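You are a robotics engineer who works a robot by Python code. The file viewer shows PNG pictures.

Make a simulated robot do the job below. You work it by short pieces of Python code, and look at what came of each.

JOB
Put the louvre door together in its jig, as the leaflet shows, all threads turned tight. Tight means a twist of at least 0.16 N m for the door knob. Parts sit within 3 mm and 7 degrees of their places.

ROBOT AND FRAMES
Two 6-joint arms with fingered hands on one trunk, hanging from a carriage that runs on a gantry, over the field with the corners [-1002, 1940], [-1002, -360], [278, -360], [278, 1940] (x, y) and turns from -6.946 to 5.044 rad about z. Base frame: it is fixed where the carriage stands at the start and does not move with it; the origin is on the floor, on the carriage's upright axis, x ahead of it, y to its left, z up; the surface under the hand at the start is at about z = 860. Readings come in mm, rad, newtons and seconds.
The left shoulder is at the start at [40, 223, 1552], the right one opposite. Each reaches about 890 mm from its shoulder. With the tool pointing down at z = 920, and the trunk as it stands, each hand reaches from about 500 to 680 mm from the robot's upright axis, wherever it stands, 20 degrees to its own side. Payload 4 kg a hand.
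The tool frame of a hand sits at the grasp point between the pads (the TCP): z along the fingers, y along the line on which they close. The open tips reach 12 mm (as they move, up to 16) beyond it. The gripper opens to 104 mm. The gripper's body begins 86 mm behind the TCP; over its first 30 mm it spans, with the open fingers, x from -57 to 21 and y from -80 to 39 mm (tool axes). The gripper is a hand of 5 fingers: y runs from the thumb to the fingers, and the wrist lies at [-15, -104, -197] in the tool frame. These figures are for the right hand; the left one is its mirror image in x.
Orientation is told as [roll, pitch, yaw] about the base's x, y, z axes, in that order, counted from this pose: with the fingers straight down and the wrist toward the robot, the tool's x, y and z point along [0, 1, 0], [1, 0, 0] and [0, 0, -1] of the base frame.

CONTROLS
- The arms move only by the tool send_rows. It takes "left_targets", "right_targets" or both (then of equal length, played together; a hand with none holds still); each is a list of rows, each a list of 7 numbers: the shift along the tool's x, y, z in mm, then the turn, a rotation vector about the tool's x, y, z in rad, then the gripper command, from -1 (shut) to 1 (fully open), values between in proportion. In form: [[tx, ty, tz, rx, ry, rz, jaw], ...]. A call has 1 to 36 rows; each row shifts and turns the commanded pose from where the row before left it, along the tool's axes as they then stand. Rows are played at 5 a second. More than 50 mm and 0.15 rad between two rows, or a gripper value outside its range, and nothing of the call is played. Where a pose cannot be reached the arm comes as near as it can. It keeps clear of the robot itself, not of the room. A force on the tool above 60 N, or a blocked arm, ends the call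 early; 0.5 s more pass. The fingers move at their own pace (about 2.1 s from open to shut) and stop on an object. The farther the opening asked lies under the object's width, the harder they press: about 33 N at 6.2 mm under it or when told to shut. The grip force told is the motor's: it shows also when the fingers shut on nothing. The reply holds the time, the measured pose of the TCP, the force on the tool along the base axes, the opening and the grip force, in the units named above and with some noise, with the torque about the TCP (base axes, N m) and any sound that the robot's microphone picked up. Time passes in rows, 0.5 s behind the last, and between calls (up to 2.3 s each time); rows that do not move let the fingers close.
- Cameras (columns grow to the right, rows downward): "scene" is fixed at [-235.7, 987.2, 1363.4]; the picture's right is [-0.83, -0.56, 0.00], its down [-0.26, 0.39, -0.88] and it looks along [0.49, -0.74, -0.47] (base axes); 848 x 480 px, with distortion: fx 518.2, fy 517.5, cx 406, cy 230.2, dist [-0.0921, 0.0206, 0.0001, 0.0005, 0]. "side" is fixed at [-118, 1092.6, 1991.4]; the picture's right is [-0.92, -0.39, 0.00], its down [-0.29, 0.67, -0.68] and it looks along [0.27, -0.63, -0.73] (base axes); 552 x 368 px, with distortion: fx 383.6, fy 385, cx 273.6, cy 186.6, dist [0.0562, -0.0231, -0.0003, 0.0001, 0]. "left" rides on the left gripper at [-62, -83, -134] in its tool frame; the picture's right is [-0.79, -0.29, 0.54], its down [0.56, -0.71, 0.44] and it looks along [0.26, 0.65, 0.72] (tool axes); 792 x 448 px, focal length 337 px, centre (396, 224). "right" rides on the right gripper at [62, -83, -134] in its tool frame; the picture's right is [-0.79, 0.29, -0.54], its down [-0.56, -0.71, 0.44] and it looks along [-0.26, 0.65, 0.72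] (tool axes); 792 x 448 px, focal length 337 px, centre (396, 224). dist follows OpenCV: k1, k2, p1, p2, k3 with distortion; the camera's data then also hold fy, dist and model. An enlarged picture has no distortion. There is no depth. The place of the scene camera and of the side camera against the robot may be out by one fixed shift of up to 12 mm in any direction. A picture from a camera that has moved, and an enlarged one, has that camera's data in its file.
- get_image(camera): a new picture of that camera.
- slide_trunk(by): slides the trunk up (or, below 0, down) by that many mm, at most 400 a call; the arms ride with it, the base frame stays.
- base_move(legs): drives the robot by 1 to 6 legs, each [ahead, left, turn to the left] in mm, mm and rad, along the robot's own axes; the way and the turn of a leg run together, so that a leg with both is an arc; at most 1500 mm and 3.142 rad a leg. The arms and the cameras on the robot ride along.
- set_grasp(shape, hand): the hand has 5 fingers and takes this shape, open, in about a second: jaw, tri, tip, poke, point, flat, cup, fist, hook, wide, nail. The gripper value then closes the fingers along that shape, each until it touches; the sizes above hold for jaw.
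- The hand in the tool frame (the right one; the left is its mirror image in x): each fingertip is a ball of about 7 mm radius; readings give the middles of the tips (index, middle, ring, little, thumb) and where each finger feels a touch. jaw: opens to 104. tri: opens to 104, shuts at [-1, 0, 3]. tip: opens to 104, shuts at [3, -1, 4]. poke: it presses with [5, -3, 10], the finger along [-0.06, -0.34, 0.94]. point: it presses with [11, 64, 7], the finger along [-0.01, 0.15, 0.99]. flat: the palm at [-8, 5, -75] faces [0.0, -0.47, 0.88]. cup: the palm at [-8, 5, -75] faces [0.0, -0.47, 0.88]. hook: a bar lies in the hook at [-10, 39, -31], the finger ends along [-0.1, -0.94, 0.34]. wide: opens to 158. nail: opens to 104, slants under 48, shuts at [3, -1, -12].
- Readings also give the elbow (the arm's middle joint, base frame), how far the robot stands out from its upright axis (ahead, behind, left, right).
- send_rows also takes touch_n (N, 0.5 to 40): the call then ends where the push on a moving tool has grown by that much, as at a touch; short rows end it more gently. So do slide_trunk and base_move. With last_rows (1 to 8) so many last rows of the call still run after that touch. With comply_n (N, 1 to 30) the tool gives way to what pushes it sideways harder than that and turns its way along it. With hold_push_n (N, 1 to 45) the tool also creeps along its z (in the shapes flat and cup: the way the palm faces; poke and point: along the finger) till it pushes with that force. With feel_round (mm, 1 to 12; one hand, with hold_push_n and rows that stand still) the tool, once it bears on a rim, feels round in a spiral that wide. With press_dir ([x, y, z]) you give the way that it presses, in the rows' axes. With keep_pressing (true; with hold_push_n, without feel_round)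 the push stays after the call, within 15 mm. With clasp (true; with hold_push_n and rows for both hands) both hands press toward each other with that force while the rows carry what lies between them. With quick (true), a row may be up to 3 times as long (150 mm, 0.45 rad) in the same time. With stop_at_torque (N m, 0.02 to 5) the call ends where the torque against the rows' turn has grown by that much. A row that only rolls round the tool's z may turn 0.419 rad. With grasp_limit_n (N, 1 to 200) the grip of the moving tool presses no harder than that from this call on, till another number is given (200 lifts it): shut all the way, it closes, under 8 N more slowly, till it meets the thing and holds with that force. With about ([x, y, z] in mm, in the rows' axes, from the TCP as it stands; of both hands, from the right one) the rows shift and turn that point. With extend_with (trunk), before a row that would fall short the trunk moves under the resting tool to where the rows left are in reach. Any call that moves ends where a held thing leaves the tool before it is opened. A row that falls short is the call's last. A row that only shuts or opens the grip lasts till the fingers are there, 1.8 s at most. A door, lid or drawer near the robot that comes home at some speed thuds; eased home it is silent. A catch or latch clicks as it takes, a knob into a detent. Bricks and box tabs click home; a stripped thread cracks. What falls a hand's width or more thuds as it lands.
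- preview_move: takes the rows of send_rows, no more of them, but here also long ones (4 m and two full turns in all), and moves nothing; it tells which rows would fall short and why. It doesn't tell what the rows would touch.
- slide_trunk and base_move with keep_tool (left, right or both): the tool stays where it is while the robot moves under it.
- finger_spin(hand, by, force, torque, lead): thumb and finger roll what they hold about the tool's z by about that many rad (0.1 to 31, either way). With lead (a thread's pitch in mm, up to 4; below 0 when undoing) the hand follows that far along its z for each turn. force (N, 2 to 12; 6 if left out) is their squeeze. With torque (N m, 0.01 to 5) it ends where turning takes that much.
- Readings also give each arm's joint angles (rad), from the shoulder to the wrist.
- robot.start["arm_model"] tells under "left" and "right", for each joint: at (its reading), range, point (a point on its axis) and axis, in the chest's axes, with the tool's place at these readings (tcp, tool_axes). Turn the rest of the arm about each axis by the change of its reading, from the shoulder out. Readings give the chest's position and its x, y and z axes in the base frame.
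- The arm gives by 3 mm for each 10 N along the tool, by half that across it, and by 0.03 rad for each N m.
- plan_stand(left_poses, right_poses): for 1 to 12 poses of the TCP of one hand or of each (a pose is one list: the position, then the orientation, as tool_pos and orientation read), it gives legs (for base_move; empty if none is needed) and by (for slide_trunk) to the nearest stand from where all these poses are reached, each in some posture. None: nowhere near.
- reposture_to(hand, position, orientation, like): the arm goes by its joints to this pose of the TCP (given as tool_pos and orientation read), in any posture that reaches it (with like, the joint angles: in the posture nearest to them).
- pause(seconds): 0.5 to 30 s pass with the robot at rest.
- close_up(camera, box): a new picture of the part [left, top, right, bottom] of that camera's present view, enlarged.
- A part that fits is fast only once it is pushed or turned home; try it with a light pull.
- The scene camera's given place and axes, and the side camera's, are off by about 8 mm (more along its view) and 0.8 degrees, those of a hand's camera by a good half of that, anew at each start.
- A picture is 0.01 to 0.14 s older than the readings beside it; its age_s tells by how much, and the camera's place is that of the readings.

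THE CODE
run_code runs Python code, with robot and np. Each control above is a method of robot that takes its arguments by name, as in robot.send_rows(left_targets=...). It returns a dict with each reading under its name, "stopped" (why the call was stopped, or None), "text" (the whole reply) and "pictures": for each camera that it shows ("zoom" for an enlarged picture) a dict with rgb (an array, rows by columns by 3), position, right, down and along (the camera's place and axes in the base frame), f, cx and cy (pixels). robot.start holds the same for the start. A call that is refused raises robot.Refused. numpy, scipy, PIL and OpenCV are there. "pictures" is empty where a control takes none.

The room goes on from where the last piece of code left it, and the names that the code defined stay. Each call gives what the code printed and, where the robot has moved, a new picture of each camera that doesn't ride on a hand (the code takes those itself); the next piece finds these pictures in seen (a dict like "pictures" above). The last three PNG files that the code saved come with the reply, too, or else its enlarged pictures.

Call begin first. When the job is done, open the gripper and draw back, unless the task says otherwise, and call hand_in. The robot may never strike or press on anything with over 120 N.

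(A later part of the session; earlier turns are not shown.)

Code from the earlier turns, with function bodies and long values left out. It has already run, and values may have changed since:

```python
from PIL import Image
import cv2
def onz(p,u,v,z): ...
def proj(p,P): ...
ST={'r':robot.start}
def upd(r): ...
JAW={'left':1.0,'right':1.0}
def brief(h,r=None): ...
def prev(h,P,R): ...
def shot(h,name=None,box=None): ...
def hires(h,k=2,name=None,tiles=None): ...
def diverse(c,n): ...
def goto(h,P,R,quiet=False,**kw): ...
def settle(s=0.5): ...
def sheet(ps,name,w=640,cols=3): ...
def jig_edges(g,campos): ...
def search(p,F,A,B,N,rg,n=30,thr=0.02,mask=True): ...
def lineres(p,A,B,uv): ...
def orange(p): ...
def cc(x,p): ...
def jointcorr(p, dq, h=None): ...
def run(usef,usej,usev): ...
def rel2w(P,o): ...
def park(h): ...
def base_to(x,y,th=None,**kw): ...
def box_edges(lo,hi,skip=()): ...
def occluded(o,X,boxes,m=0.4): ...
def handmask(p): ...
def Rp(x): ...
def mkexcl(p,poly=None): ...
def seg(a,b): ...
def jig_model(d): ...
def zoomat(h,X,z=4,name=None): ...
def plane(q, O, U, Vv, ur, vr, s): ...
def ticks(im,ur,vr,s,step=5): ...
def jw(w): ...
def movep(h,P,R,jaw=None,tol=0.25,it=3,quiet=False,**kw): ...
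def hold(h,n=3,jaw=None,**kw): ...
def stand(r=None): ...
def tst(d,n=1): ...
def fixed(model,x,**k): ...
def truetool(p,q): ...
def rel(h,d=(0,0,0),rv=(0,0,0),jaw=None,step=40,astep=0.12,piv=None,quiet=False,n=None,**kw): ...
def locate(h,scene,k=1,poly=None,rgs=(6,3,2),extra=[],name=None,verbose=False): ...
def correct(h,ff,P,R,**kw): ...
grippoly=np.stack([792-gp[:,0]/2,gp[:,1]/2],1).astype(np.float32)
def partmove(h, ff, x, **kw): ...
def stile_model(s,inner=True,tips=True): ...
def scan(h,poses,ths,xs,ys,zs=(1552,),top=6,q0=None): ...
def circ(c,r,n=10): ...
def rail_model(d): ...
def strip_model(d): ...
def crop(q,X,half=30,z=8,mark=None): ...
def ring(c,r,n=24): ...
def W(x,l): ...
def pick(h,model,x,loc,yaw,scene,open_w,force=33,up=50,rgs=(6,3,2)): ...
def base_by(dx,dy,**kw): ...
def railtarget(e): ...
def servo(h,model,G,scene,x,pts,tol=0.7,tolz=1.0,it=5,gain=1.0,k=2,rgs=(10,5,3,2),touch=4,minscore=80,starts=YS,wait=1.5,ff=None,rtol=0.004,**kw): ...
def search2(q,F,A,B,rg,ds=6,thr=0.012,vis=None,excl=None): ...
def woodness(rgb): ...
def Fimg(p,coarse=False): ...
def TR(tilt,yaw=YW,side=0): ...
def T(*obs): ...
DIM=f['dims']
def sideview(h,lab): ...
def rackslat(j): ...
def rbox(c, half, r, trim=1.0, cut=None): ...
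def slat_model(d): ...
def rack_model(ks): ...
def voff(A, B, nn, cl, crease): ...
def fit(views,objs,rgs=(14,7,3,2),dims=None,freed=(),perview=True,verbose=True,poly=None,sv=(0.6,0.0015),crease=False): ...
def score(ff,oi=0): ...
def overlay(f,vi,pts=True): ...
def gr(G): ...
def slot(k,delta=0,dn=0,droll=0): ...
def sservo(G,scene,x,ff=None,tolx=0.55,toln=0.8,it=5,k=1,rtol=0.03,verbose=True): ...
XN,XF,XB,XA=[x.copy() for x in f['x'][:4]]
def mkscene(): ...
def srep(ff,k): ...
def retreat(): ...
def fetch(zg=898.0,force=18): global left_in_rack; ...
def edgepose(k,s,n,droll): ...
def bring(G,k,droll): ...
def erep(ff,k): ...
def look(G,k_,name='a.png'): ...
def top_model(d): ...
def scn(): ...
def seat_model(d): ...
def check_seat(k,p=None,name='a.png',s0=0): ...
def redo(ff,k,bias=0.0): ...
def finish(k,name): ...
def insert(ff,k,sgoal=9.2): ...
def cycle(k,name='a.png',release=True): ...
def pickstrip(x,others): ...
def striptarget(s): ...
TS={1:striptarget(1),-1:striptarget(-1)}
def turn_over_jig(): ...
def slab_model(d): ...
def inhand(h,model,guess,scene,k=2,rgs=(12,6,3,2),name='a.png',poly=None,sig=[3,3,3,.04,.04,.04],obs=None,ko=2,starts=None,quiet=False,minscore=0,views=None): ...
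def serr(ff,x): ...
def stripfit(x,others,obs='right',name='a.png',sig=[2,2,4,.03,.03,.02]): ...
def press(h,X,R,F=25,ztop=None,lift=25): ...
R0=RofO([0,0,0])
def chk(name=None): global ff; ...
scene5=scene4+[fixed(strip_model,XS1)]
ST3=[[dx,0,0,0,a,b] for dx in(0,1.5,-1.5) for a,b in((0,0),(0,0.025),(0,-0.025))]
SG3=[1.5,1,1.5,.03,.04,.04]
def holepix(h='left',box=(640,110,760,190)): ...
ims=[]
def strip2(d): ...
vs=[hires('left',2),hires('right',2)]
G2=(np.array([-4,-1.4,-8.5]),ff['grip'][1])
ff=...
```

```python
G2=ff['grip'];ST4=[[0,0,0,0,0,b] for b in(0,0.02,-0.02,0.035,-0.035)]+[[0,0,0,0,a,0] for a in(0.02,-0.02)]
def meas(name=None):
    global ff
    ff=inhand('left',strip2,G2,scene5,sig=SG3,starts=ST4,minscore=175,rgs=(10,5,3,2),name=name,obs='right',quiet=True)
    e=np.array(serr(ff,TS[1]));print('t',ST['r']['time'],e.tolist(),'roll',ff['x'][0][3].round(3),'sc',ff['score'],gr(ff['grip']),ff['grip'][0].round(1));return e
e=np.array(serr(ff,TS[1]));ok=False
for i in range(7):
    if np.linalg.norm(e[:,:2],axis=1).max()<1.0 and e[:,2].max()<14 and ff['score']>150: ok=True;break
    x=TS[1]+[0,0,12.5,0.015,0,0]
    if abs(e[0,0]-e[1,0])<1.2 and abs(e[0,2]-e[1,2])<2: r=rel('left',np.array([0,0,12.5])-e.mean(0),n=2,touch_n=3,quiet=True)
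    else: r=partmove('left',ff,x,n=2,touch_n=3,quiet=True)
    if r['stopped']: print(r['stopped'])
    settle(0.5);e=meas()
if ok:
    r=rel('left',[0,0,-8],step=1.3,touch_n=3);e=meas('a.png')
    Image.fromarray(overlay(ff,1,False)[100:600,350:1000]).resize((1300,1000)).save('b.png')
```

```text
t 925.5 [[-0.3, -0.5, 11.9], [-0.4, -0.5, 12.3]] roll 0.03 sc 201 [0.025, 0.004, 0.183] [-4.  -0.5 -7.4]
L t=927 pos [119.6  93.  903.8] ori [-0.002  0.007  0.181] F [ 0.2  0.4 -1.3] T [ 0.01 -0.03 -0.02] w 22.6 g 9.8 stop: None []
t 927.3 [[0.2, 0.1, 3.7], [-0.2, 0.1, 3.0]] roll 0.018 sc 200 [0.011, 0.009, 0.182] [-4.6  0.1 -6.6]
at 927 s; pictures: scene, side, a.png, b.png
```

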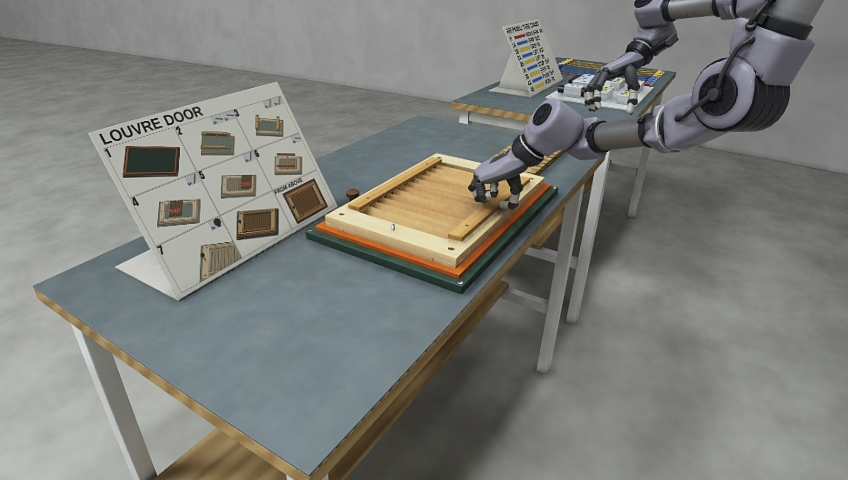

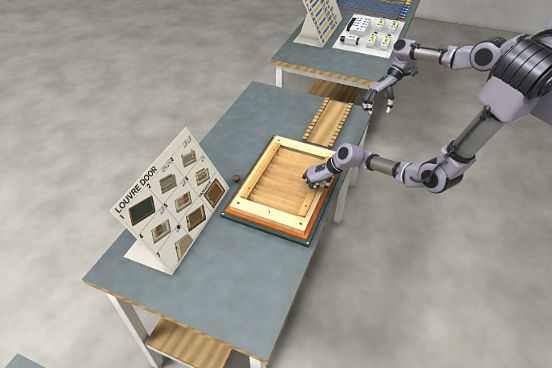

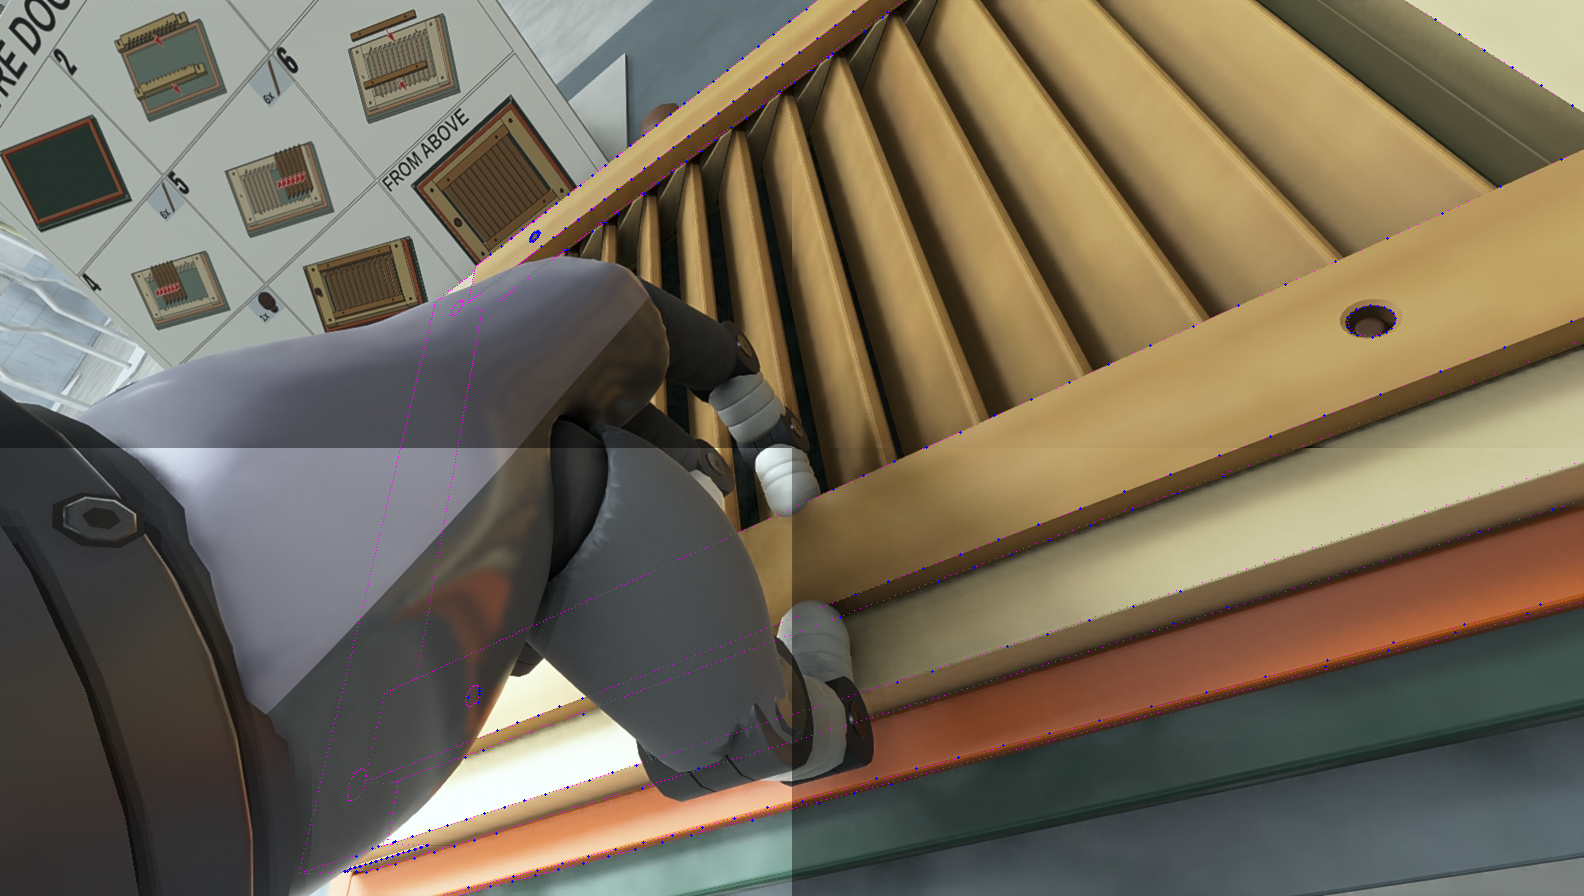

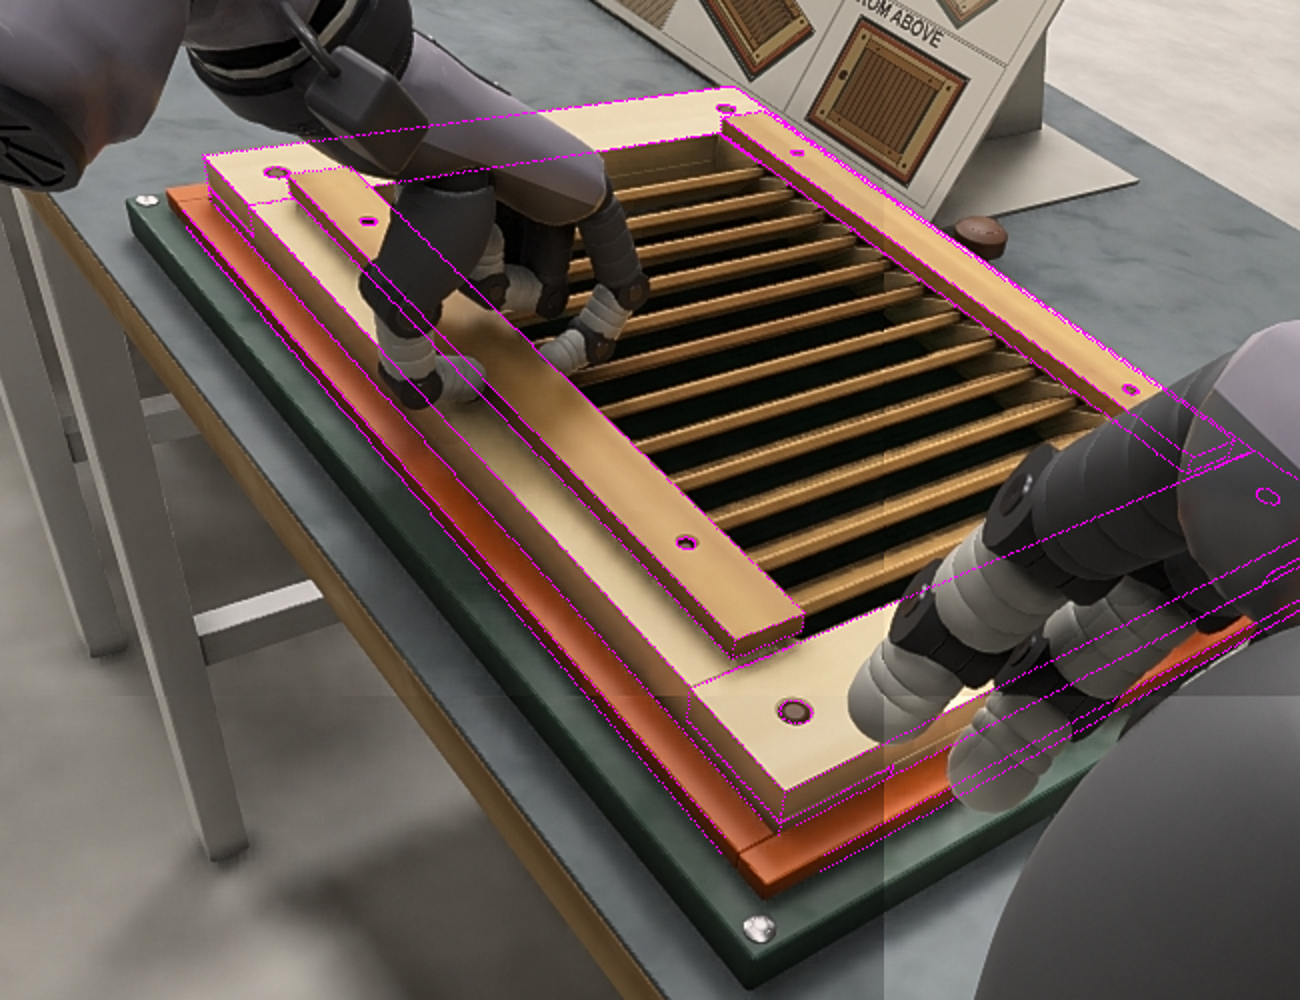

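```python
r=rel('left',[0,0,-3],step=0.7,touch_n=2);
rel('left',[0,0,1],n=2)
hold('left',2,jaw=jw(33));hold('left',2,jaw=jw(42));brief('left')
rel('left',[0,0,45],step=6);settle(1)
fs=stripfit(TS[1],scene5)
upd(robot.set_grasp(shape='tri',hand='left'));JAW['left']=1.0
hold('left',1,jaw=-1,grasp_limit_n=20)
for s in(1,-1):
    press('left',W(TS[1],[s*116,0,8])+[1.0,-1,1],R0,25)
goto('left',[118,101,960],R0,jaw=jw(42));settle(1)
fs=stripfit(TS[1],scene5);XS2=fs['x'][0].copy()
Image.fromarray(overlay(fs,1,False)[100:600,350:1000]).resize((1300,1000)).save('b.png')
```

```text
L t=929 pos [120.8  89.7 901.9] ori [-0.002  0.007  0.181] F [-0.1  0.7  0.8] T [ 0.01  0.01 -0.01] w 22.9 g 9.5 stop: stopped in row 5 (left hand): the force on the tool changed by as much as was asked; the commanded pose now lies on the row's line, as far along as the tool got []
L t=930 pos [119.7  92.8 903.4] ori [-0.002  0.007  0.181] F [ 0.3 -1.1  0. ] T [ 0.   -0.02  0.  ] w 22.5 g 10.2 stop: None []
L t=932 pos [119.8  93.2 903.6] ori [-0.002  0.007  0.181] F [-0.07 -0.07 -0.2 ] T [-0.02 -0.02  0.  ] w 39.7 g 0.0 stop: None []
L t=934 pos [120.8  92.6 948.5] ori [-0.002  0.007  0.181] F [-0.1  0.  -0.7] T [-0.02 -0.01  0.02] w 39.7 g 0.2 stop: None []
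strip [118.384, 89.458, 907.216, -0.007, 0.0, 1.569] 262 [[0.1, 0.6, 1.0], [0.1, 0.6, 1.1]]
touch z 927.6 
L t=950 pos [122.7 202.  926.6] ori [-0.003 -0.005 -0.002] F [ 0.7 -0.3  3.4] T [-0.05 -0.02  0.01] w 0.1 g 19.3 stop: stopped in row 19 (left hand): the force on the tool changed by as much as was asked; the commanded pose now lies on the row's line, as far along as the tool got []
 sound None 
L t=951 pos [121.8 203.  927.8] ori [-0.004 -0.006 -0.001] F [0.46 0.02 2.24] T [-0.02 -0.05  0.  ] w 0.1 g 20.0 stop: None []
touch z 928.0 
L t=963 pos [119.3 -28.1 927. ] ori [-0.01   0.001  0.001] F [-1.   0.2  3.2] T [-0.03 -0.01  0.03] w 0.1 g 19.7 stop: stopped in row 18 (left hand): the force on the tool changed by as much as was asked; the commanded pose now lies on the row's line, as far along as the tool got []
 sound None 
L t=964 pos [118.9 -28.1 927.1] ori [-0.004  0.005 -0.002] F [-0.29 -0.44  2.69] T [-0.1  -0.02  0.02] w 0.1 g 19.8 stop: None []
L t=966 pos [118.5 100.8 960. ] ori [-0.001  0.001  0.004] F [0.9 0.7 0.1] T [ 0.04  0.   -0.01] w 41.5 g 0.0 stop: None []
strip [118.483, 89.064, 907.288, -0.005, 0.001, 1.569] 299 [[0.2, 0.2, 1.0], [0.1, 0.2, 1.2]]
at 967 s; pictures: scene, side, a.png, b.png
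```

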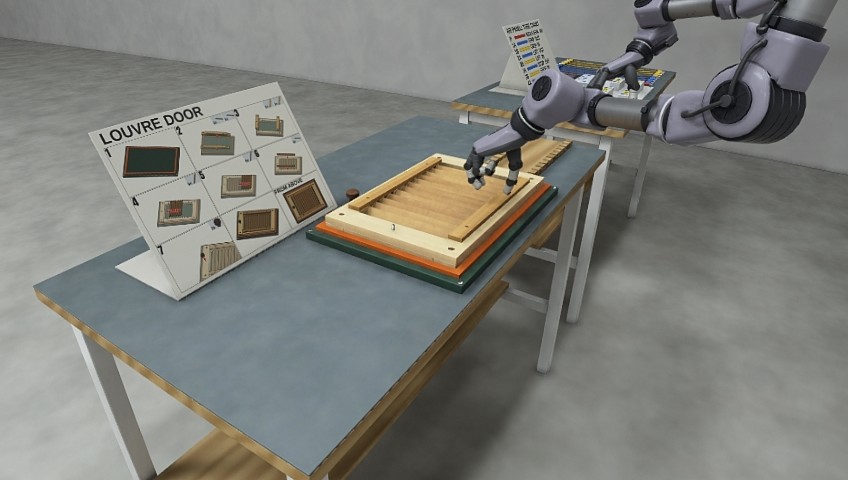

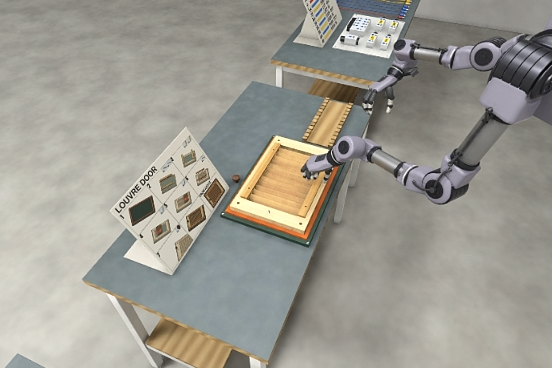

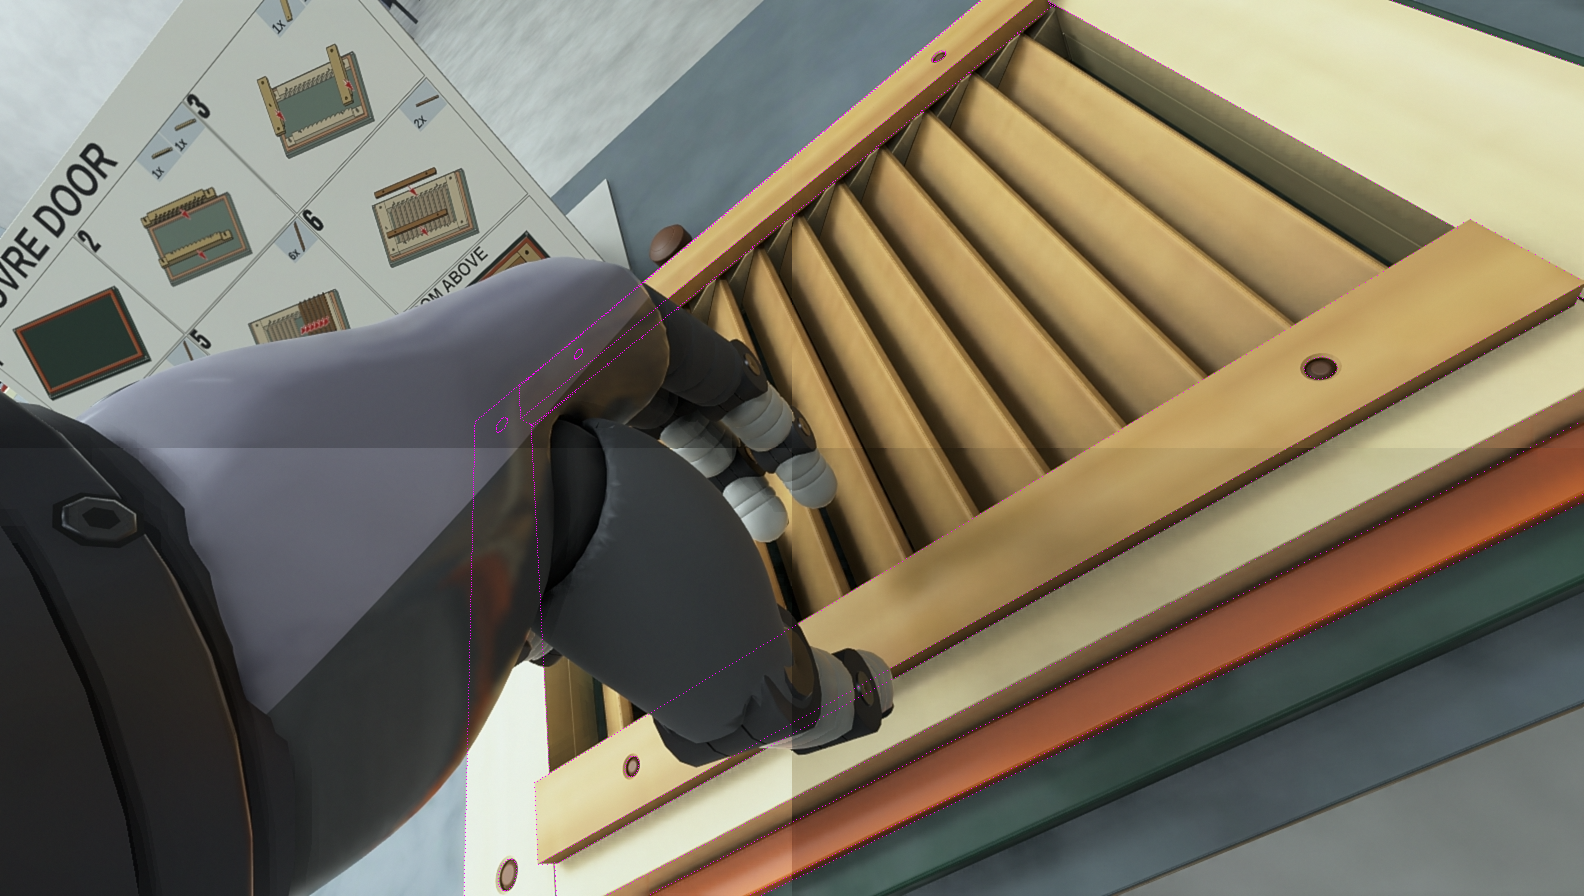

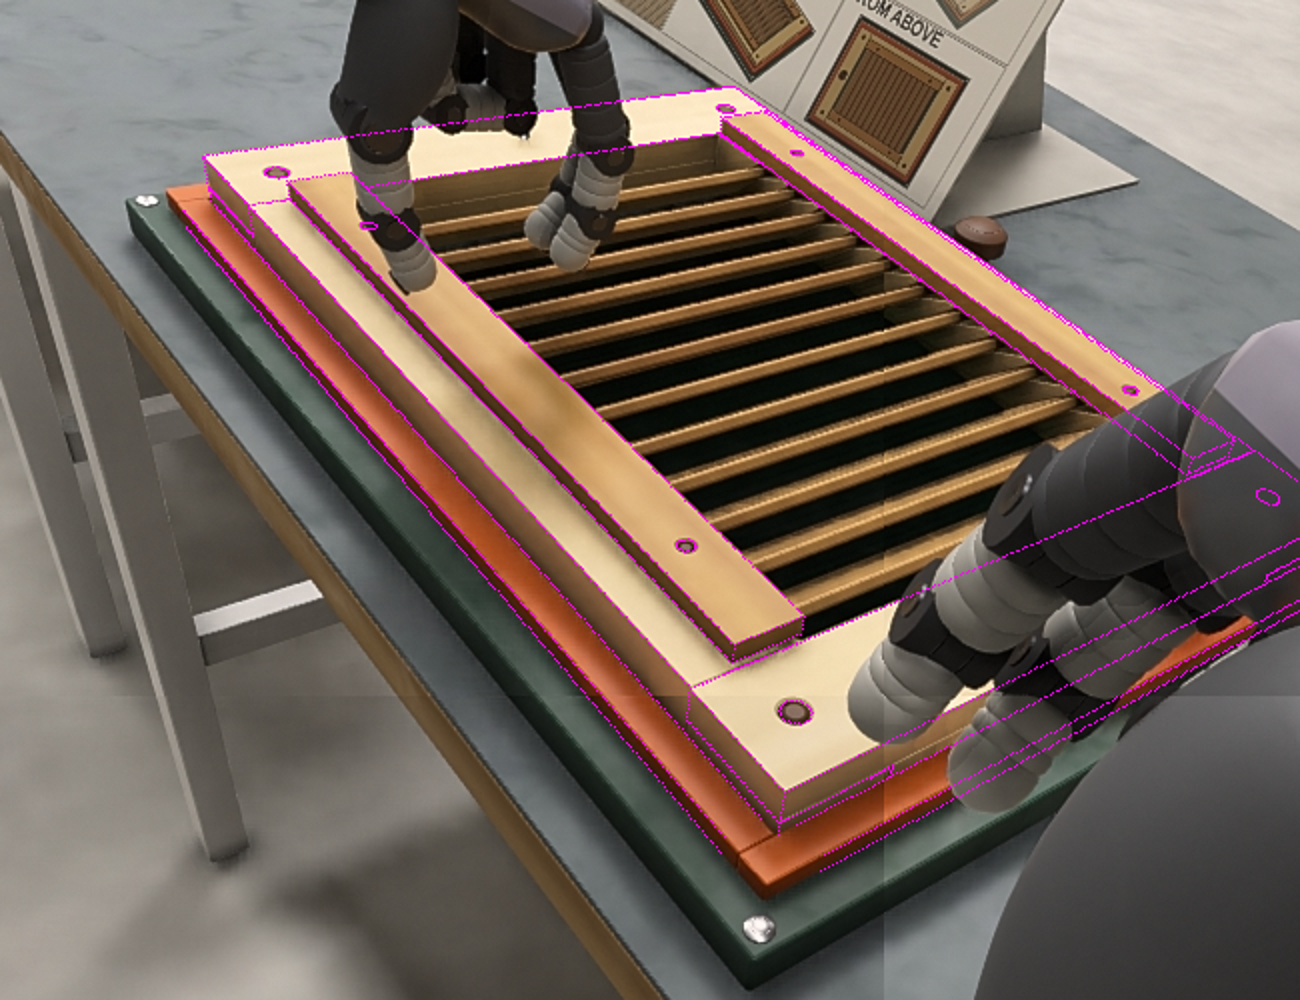

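```python
print({k:v for k,v in DIM.items() if k.startswith('r')},XA,XB)
park('right')
for y in(-112,290):
    print(prev('left',[109.8,y,945],R0).split('\n')[0])
for y in(-112,290):
    press('left',[110.5,y,907.2],R0,25,lift=35)
goto('left',[225,370,950],R0,jaw=jw(60));settle(1)
scene6=scene5+[fixed(strip_model,XS2)]
fl=locate('left',scene6,k=2,poly=grippoly,rgs=(8,5,3,2),name='a.png')
zs=zoomat('left',[233.8,284.2,912],6,'b.png')
```

```text
{'rL': np.float64(292.3924952373644), 'rW': np.float64(49.946818573986725), 'rH': np.float64(28.344380954163064), 'rh': np.float64(14.097854454746837), 'rl': np.float64(200.86903424122337), 'rs': np.float64(246.62529760286117), 'rd': np.float64(10.234239214194005)} [ 232.7   -106.291  878.086    0.       0.      -0.001] [233.778 284.152 877.757   0.      0.      0.001]
R t=971 pos [-244.3 -526.8 1321.1] ori [ 0.002 -0.296 -0.601] F [0.4 0.6 0.4] T [ 0.03 -0.02 -0.01] w 64.5 g 0.0 stop: None []
every row is in reach
every row is in reach
touch z 919.4 
L t=982 pos [ 114.5 -115.2  918.2] ori [-0.012 -0.009 -0.005] F [-0.4  0.3  1.8] T [ 0.04 -0.05  0.02] w 0.0 g 20.2 stop: stopped in row 17 (left hand): the force on the tool changed by as much as was asked; the commanded pose now lies on the row's line, as far along as the tool got []
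 sound None 
L t=982 pos [ 114.4 -115.2  918.3] ori [-0.011 -0.009 -0.005] F [-0.39 -0.66  2.  ] T [-0.03 -0.04  0.04] w 0.0 g 19.7 stop: None []
touch z 919.5 
L t=996 pos [112.8 291.2 919.5] ori [ 0.    -0.002 -0.004] F [-1.4  0.1  3.5] T [-0.02  0.01  0.01] w 0.0 g 20.4 stop: stopped in row 19 (left hand): the force on the tool changed by as much as was asked; the commanded pose now lies on the row's line, as far along as the tool got []
 sound None 
L t=997 pos [114.3 292.1 918. ] ori [ 0.008  0.001 -0.006] F [ 0.27 -0.63  2.82] T [-0.04 -0.03  0.  ] w 0.0 g 19.8 stop: None []
L t=1000 pos [224.8 371.8 949.9] ori [-0.005  0.    -0.001] F [-0.5 -0.8 -0.5] T [-0.01 -0.02  0.01] w 59.0 g 0.1 stop: None []
seen tool [222.82 372.22 947.87] [-0.0021, -0.0049, -0.0011] n 365
at 1001 s; pictures: scene, side, a.png, b.png
```

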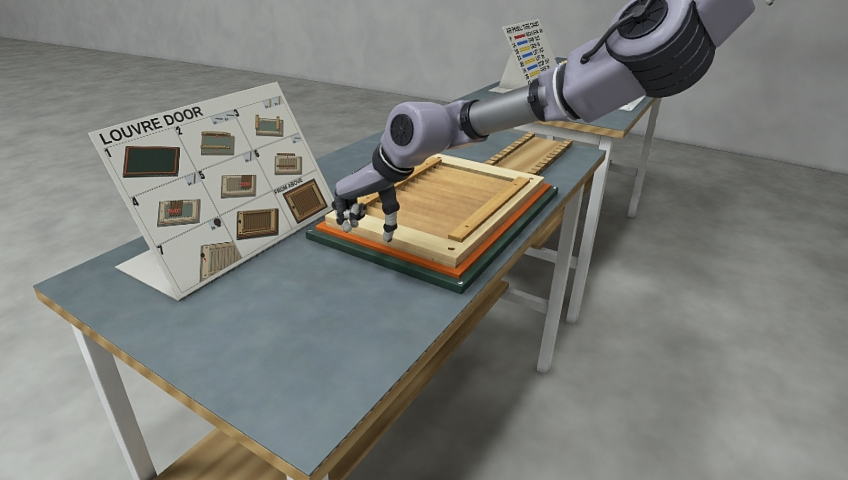

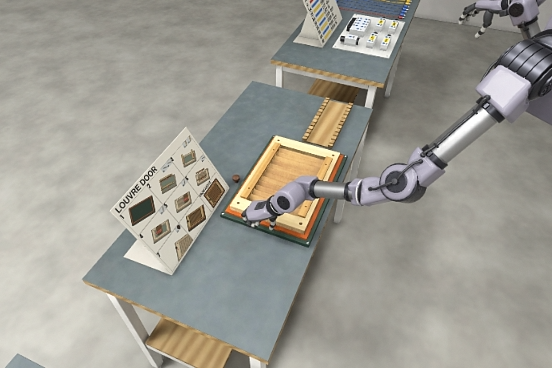

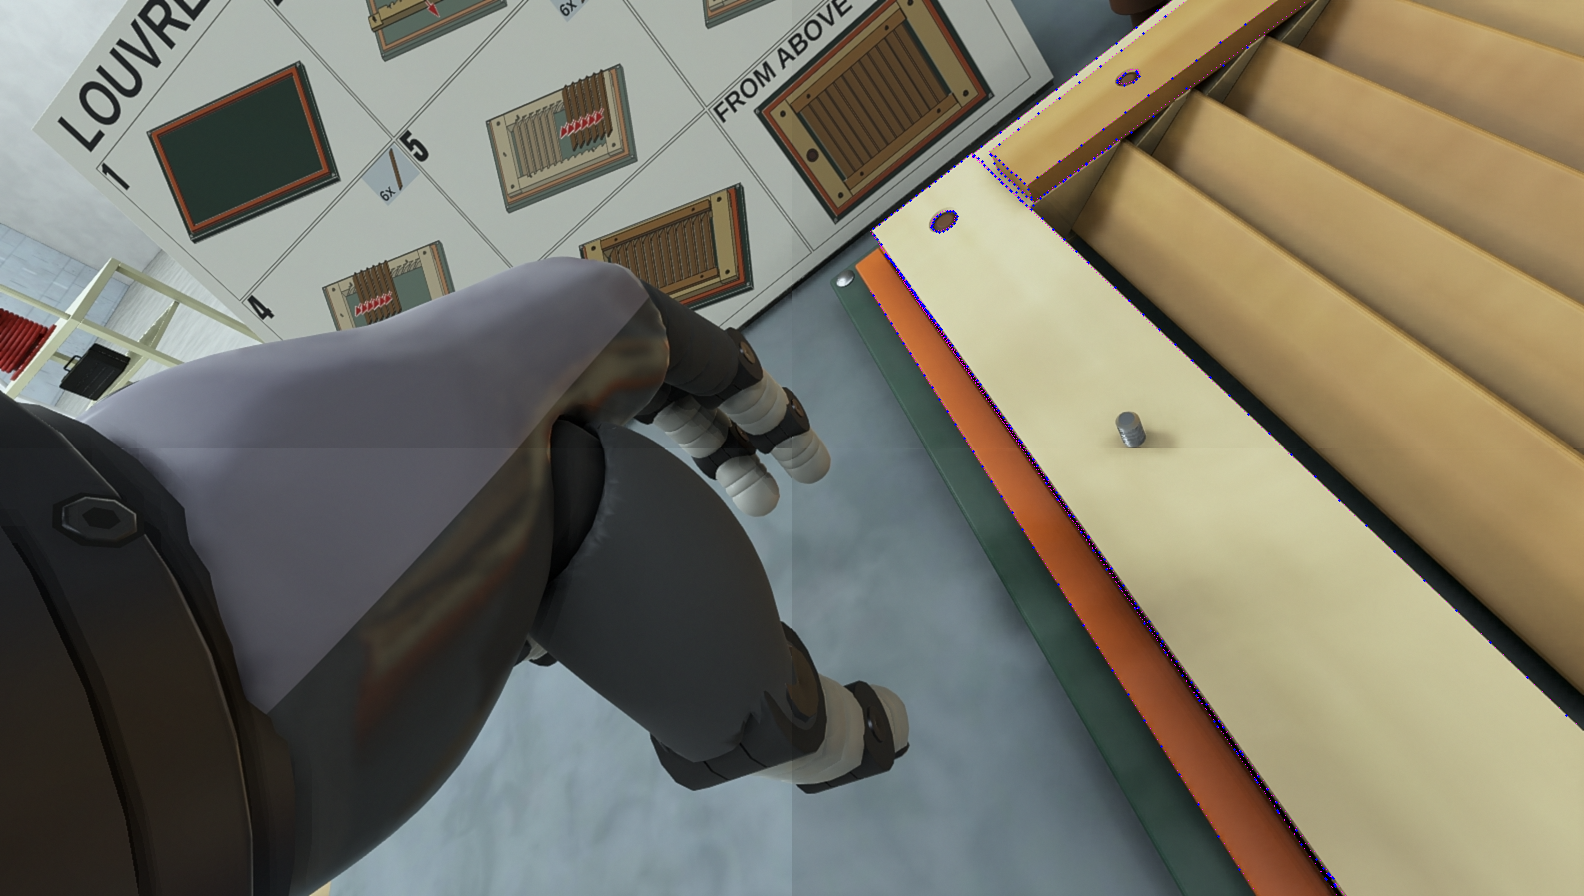

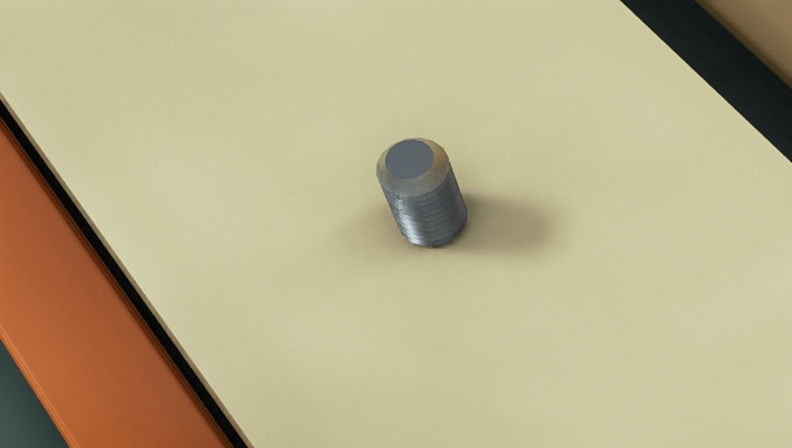

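```python
def zq(z,q):
    o=dict(z);o.update({k:q[k] for k in('position','right','down','along')});o['cx']=z['cx']-0.5;o['cy']=z['cy']-0.5;o['cam']='done';return o
qs=zq(zs,fl['Q'][0])
for z in(916,917,918,919,920): print(z,onz(qs,409.5,158.5,z).round(2))
print(onz(qs,435,221,906.2).round(2))
im=qs['rgb'].copy()
for c,r_ in(([233.78,284.15,906.2],3),([233.78,284.15,916.7],3),([233.78,284.15,918.2],2)):
    for u,v in proj(qs,ring(c,r_,40)): cv2.circle(im,(int(round(u)),int(round(v))),0,(255,0,255),-1)
Image.fromarray(im[100:300,320:520]).resize((800,800),Image.LANCZOS).save('b.png')
goto('left',[260,230,1000],R0)
base_to(-270,130,-0.6)
r=goto('left',[365,255,985],R0);settle(1)
fk1=locate('left',scene6,k=2,poly=grippoly,rgs=(14,8,5,3,2),name='a.png')
k1=zq(zoomat('left',[432,162,880],6,'c.png'),fk1['Q'][0])
```

```text
916 [234.61 283.46 916.  ]
917 [234.06 283.62 917.  ]
918 [233.51 283.78 918.  ]
919 [232.96 283.95 919.  ]
920 [232.4  284.11 920.  ]
[233.13 283.81 906.2 ]
L t=1002 pos [ 258.8  229.5 1001. ] ori [ 0.    -0.002  0.002] F [ 0.4 -0.4 -0.1] T [ 0.   -0.01  0.02] w 58.7 g 0.0 stop: None []
stand [-270.6    128.9   1552.3     -0.596] None
L t=1010 pos [366.  256.4 984. ] ori [-0.001 -0.005  0.006] F [0.1 0.4 0.3] T [-0.02  0.   -0.03] w 59.9 g 0.0 stop: None []
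seen tool [362.96 256.48 982.86] [-0.0015, -0.0046, 0.0051] n 178
at 1011 s; pictures: scene, side, b.png, a.png, c.png
```

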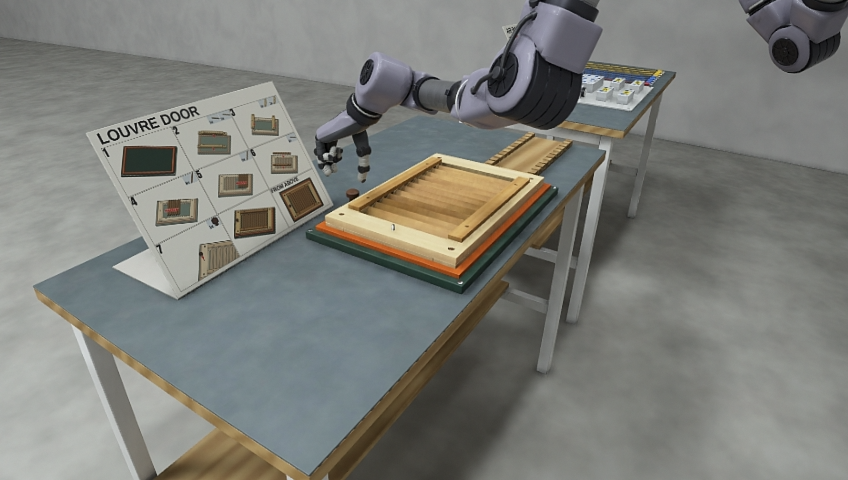

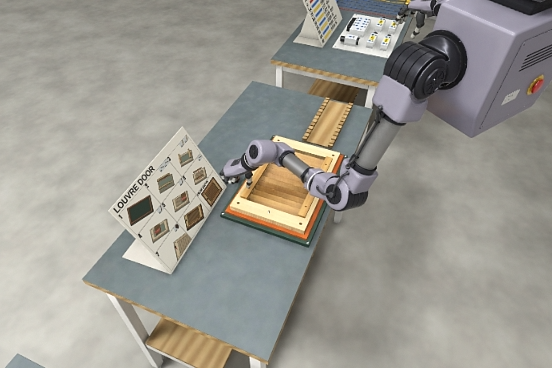

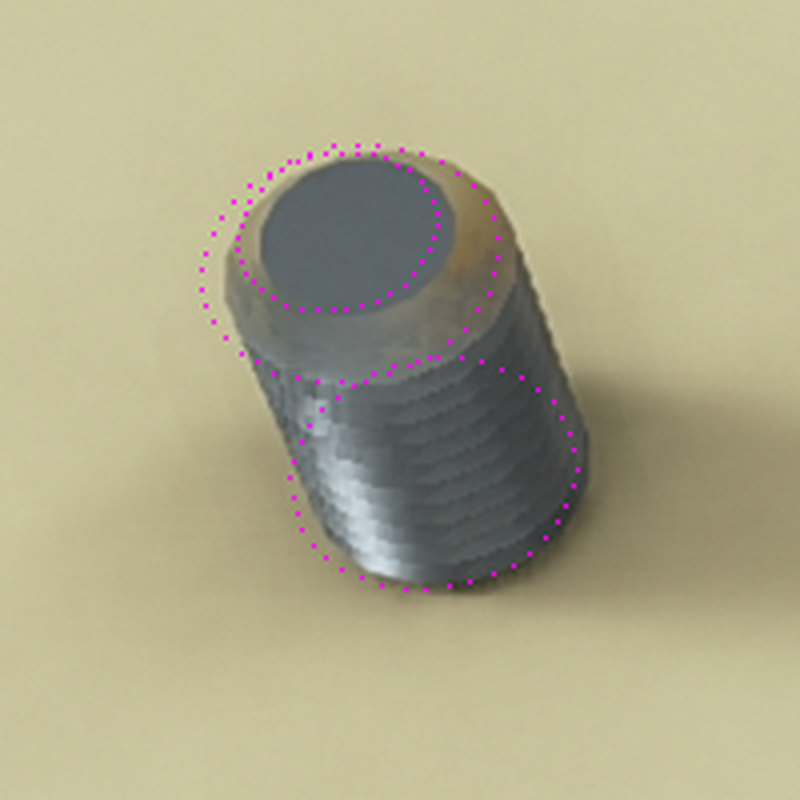

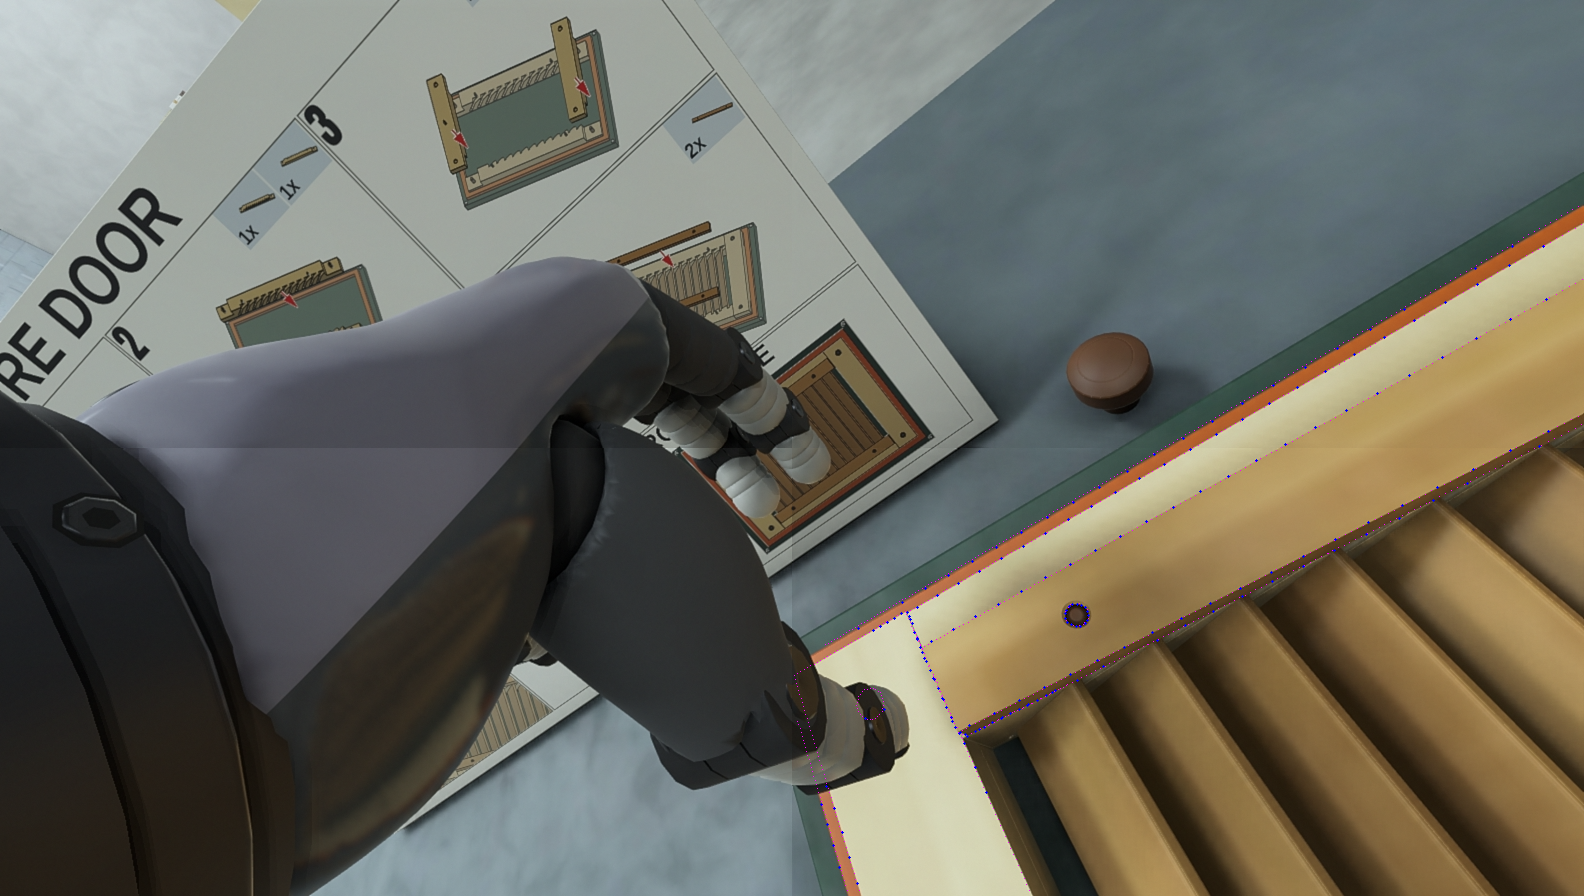

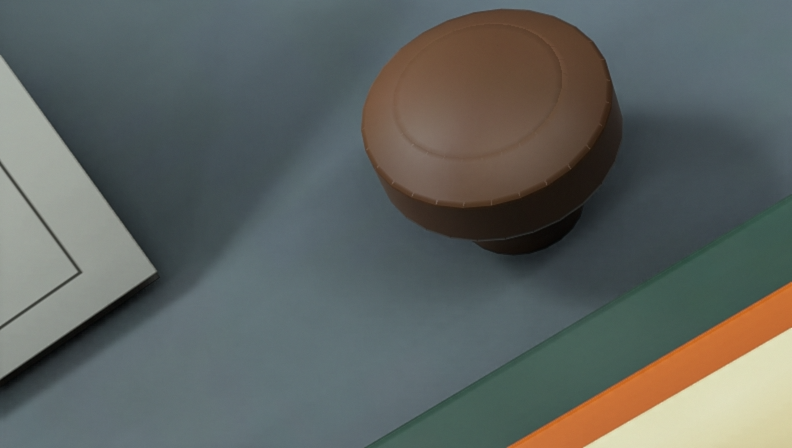

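```python
s0=robot.start['pictures']['scene'];s1=seen['scene']
a=s0['rgb'][60:320,70:360];b=s1['rgb'][60:320,70:360]
Image.fromarray(np.hstack([a,b])).resize((1740,780),Image.LANCZOS).save('a.png')
g0=cv2.cvtColor(s0['rgb'],cv2.COLOR_RGB2GRAY);g1=cv2.cvtColor(s1['rgb'],cv2.COLOR_RGB2GRAY)
pts0=np.float32([[90,132],[276,84],[180,296],[335,205],[150,160],[257,222],[305,198]])
p1,stt,_=cv2.calcOpticalFlowPyrLK(g0,g1,pts0,None,winSize=(21,21))
for p0_,p1_,z in zip(pts0,p1,[1140,1140,862,862,1070,910,905]):
    print(p0_,(p1_-p0_).round(1),(onz(s1,*p1_,z)-onz(s0,*p0_,z)).round(1))
print('corner now',onz(k1,157,274,862).round(1))
```

```text
[ 90. 132.] [-2.4 -0.2] [4.6 1.5 0. ]
[276.  84.] [ 7.2 19.1] [-132.1  107.8    0. ]
[180. 296.] [-0.8 -1.3] [ 4.6 -1.6  0. ]
[335. 205.] [ 73.9 113.3] [-373.8  258.2    0. ]
[150. 160.] [-9.7 -0.5] [17.2  7.8  0. ]
[257. 222.] [-6.5 -0.9] [13.8  4.5  0. ]
[305. 198.] [-4.1 -1.1] [11.6  0.5  0. ]
corner now [456.8 195.5 862. ]
at 1011 s; pictures: a.png
```

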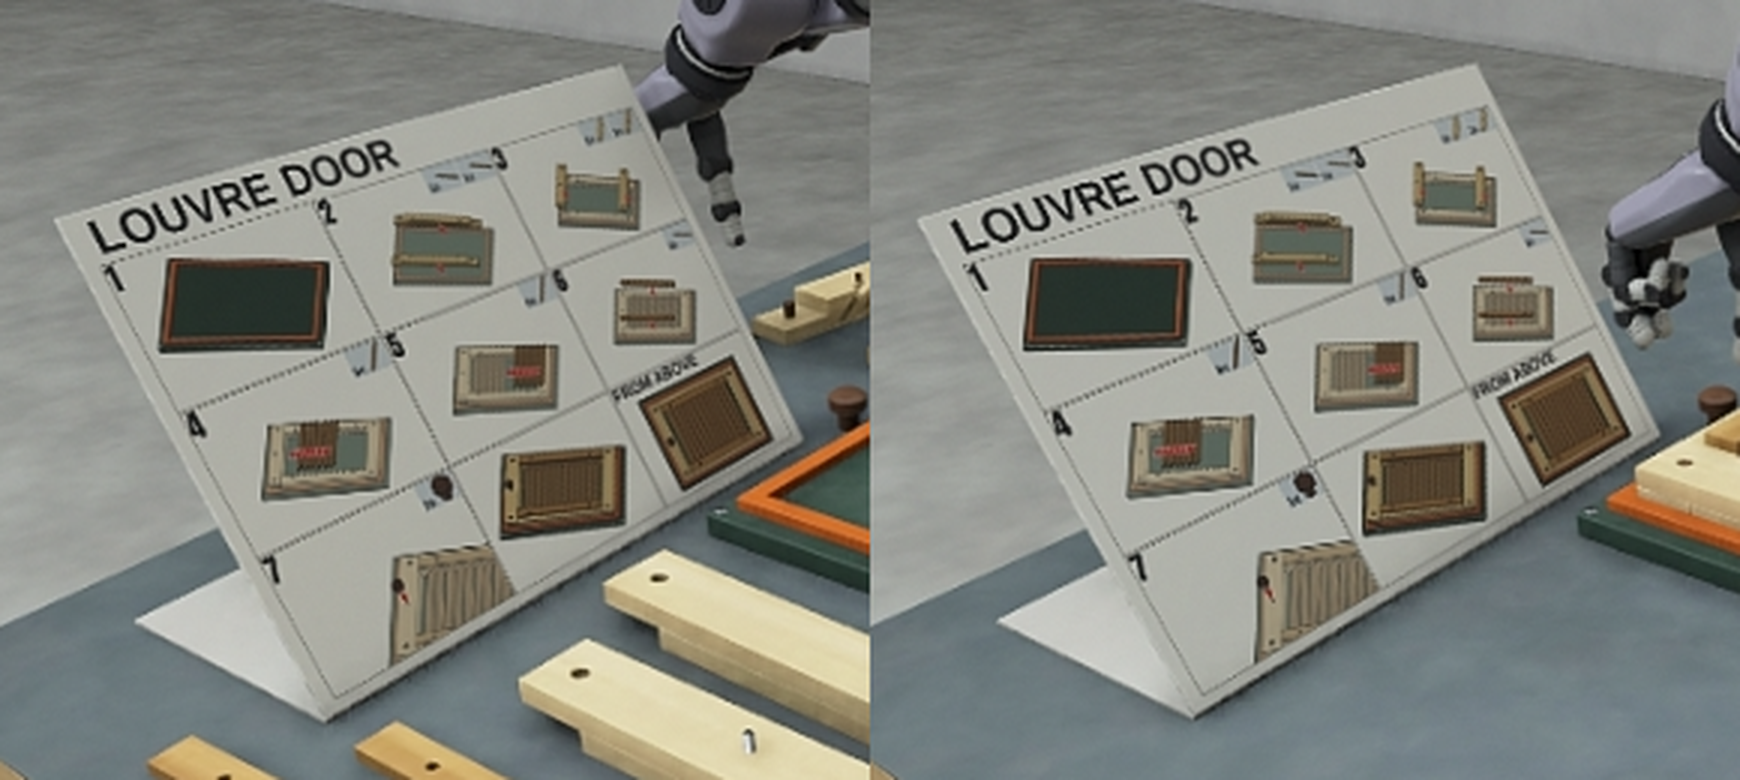

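```python
print([onz(s1,u,v,z).round() for u,v,z in((333,205,862),(178,298,862))],onz(k1,478,90,895).round(1))
KV=[k1];K0=[445,150,885]
for P,o in(([375,170,975],[0,0,0]),([400,60,965],[0,0,-0.3])):
    assert goto('left',P,o) is not None;settle(1)
    f=locate('left',scene6,k=2,poly=grippoly,rgs=(14,8,5,3,2),name='a.png')
    KV.append(zq(zoomat('left',K0,5),f['Q'][0]))
Image.fromarray(np.vstack([np.hstack([KV[0]['rgb'],KV[1]['rgb']]),np.hstack([KV[2]['rgb'],KV[2]['rgb']*0])])).save('b.png')
```

```text
[array([502., 185., 862.]), array([477., 614., 862.])] [431.9 150.9 895. ]
L t=1012 pos [374.2 172.8 974.8] ori [ 0.007  0.003 -0.005] F [-0.4  0.6 -0.4] T [ 0.   -0.03  0.01] w 59.9 g 0.1 stop: None []
seen tool [372.49 173.46 973.49] [0.0047, -0.0008, -0.0034] n 189
L t=1014 pos [400.   57.9 964.9] ori [-0.002  0.    -0.297] F [ 0.1 -0.3 -0.4] T [-0.02  0.01  0.03] w 59.9 g 0.0 stop: None []
seen tool [398.95  59.4  962.85] [-0.0049, -0.006, -0.2952] n 165
at 1015 s; pictures: scene, side, a.png, b.png
```

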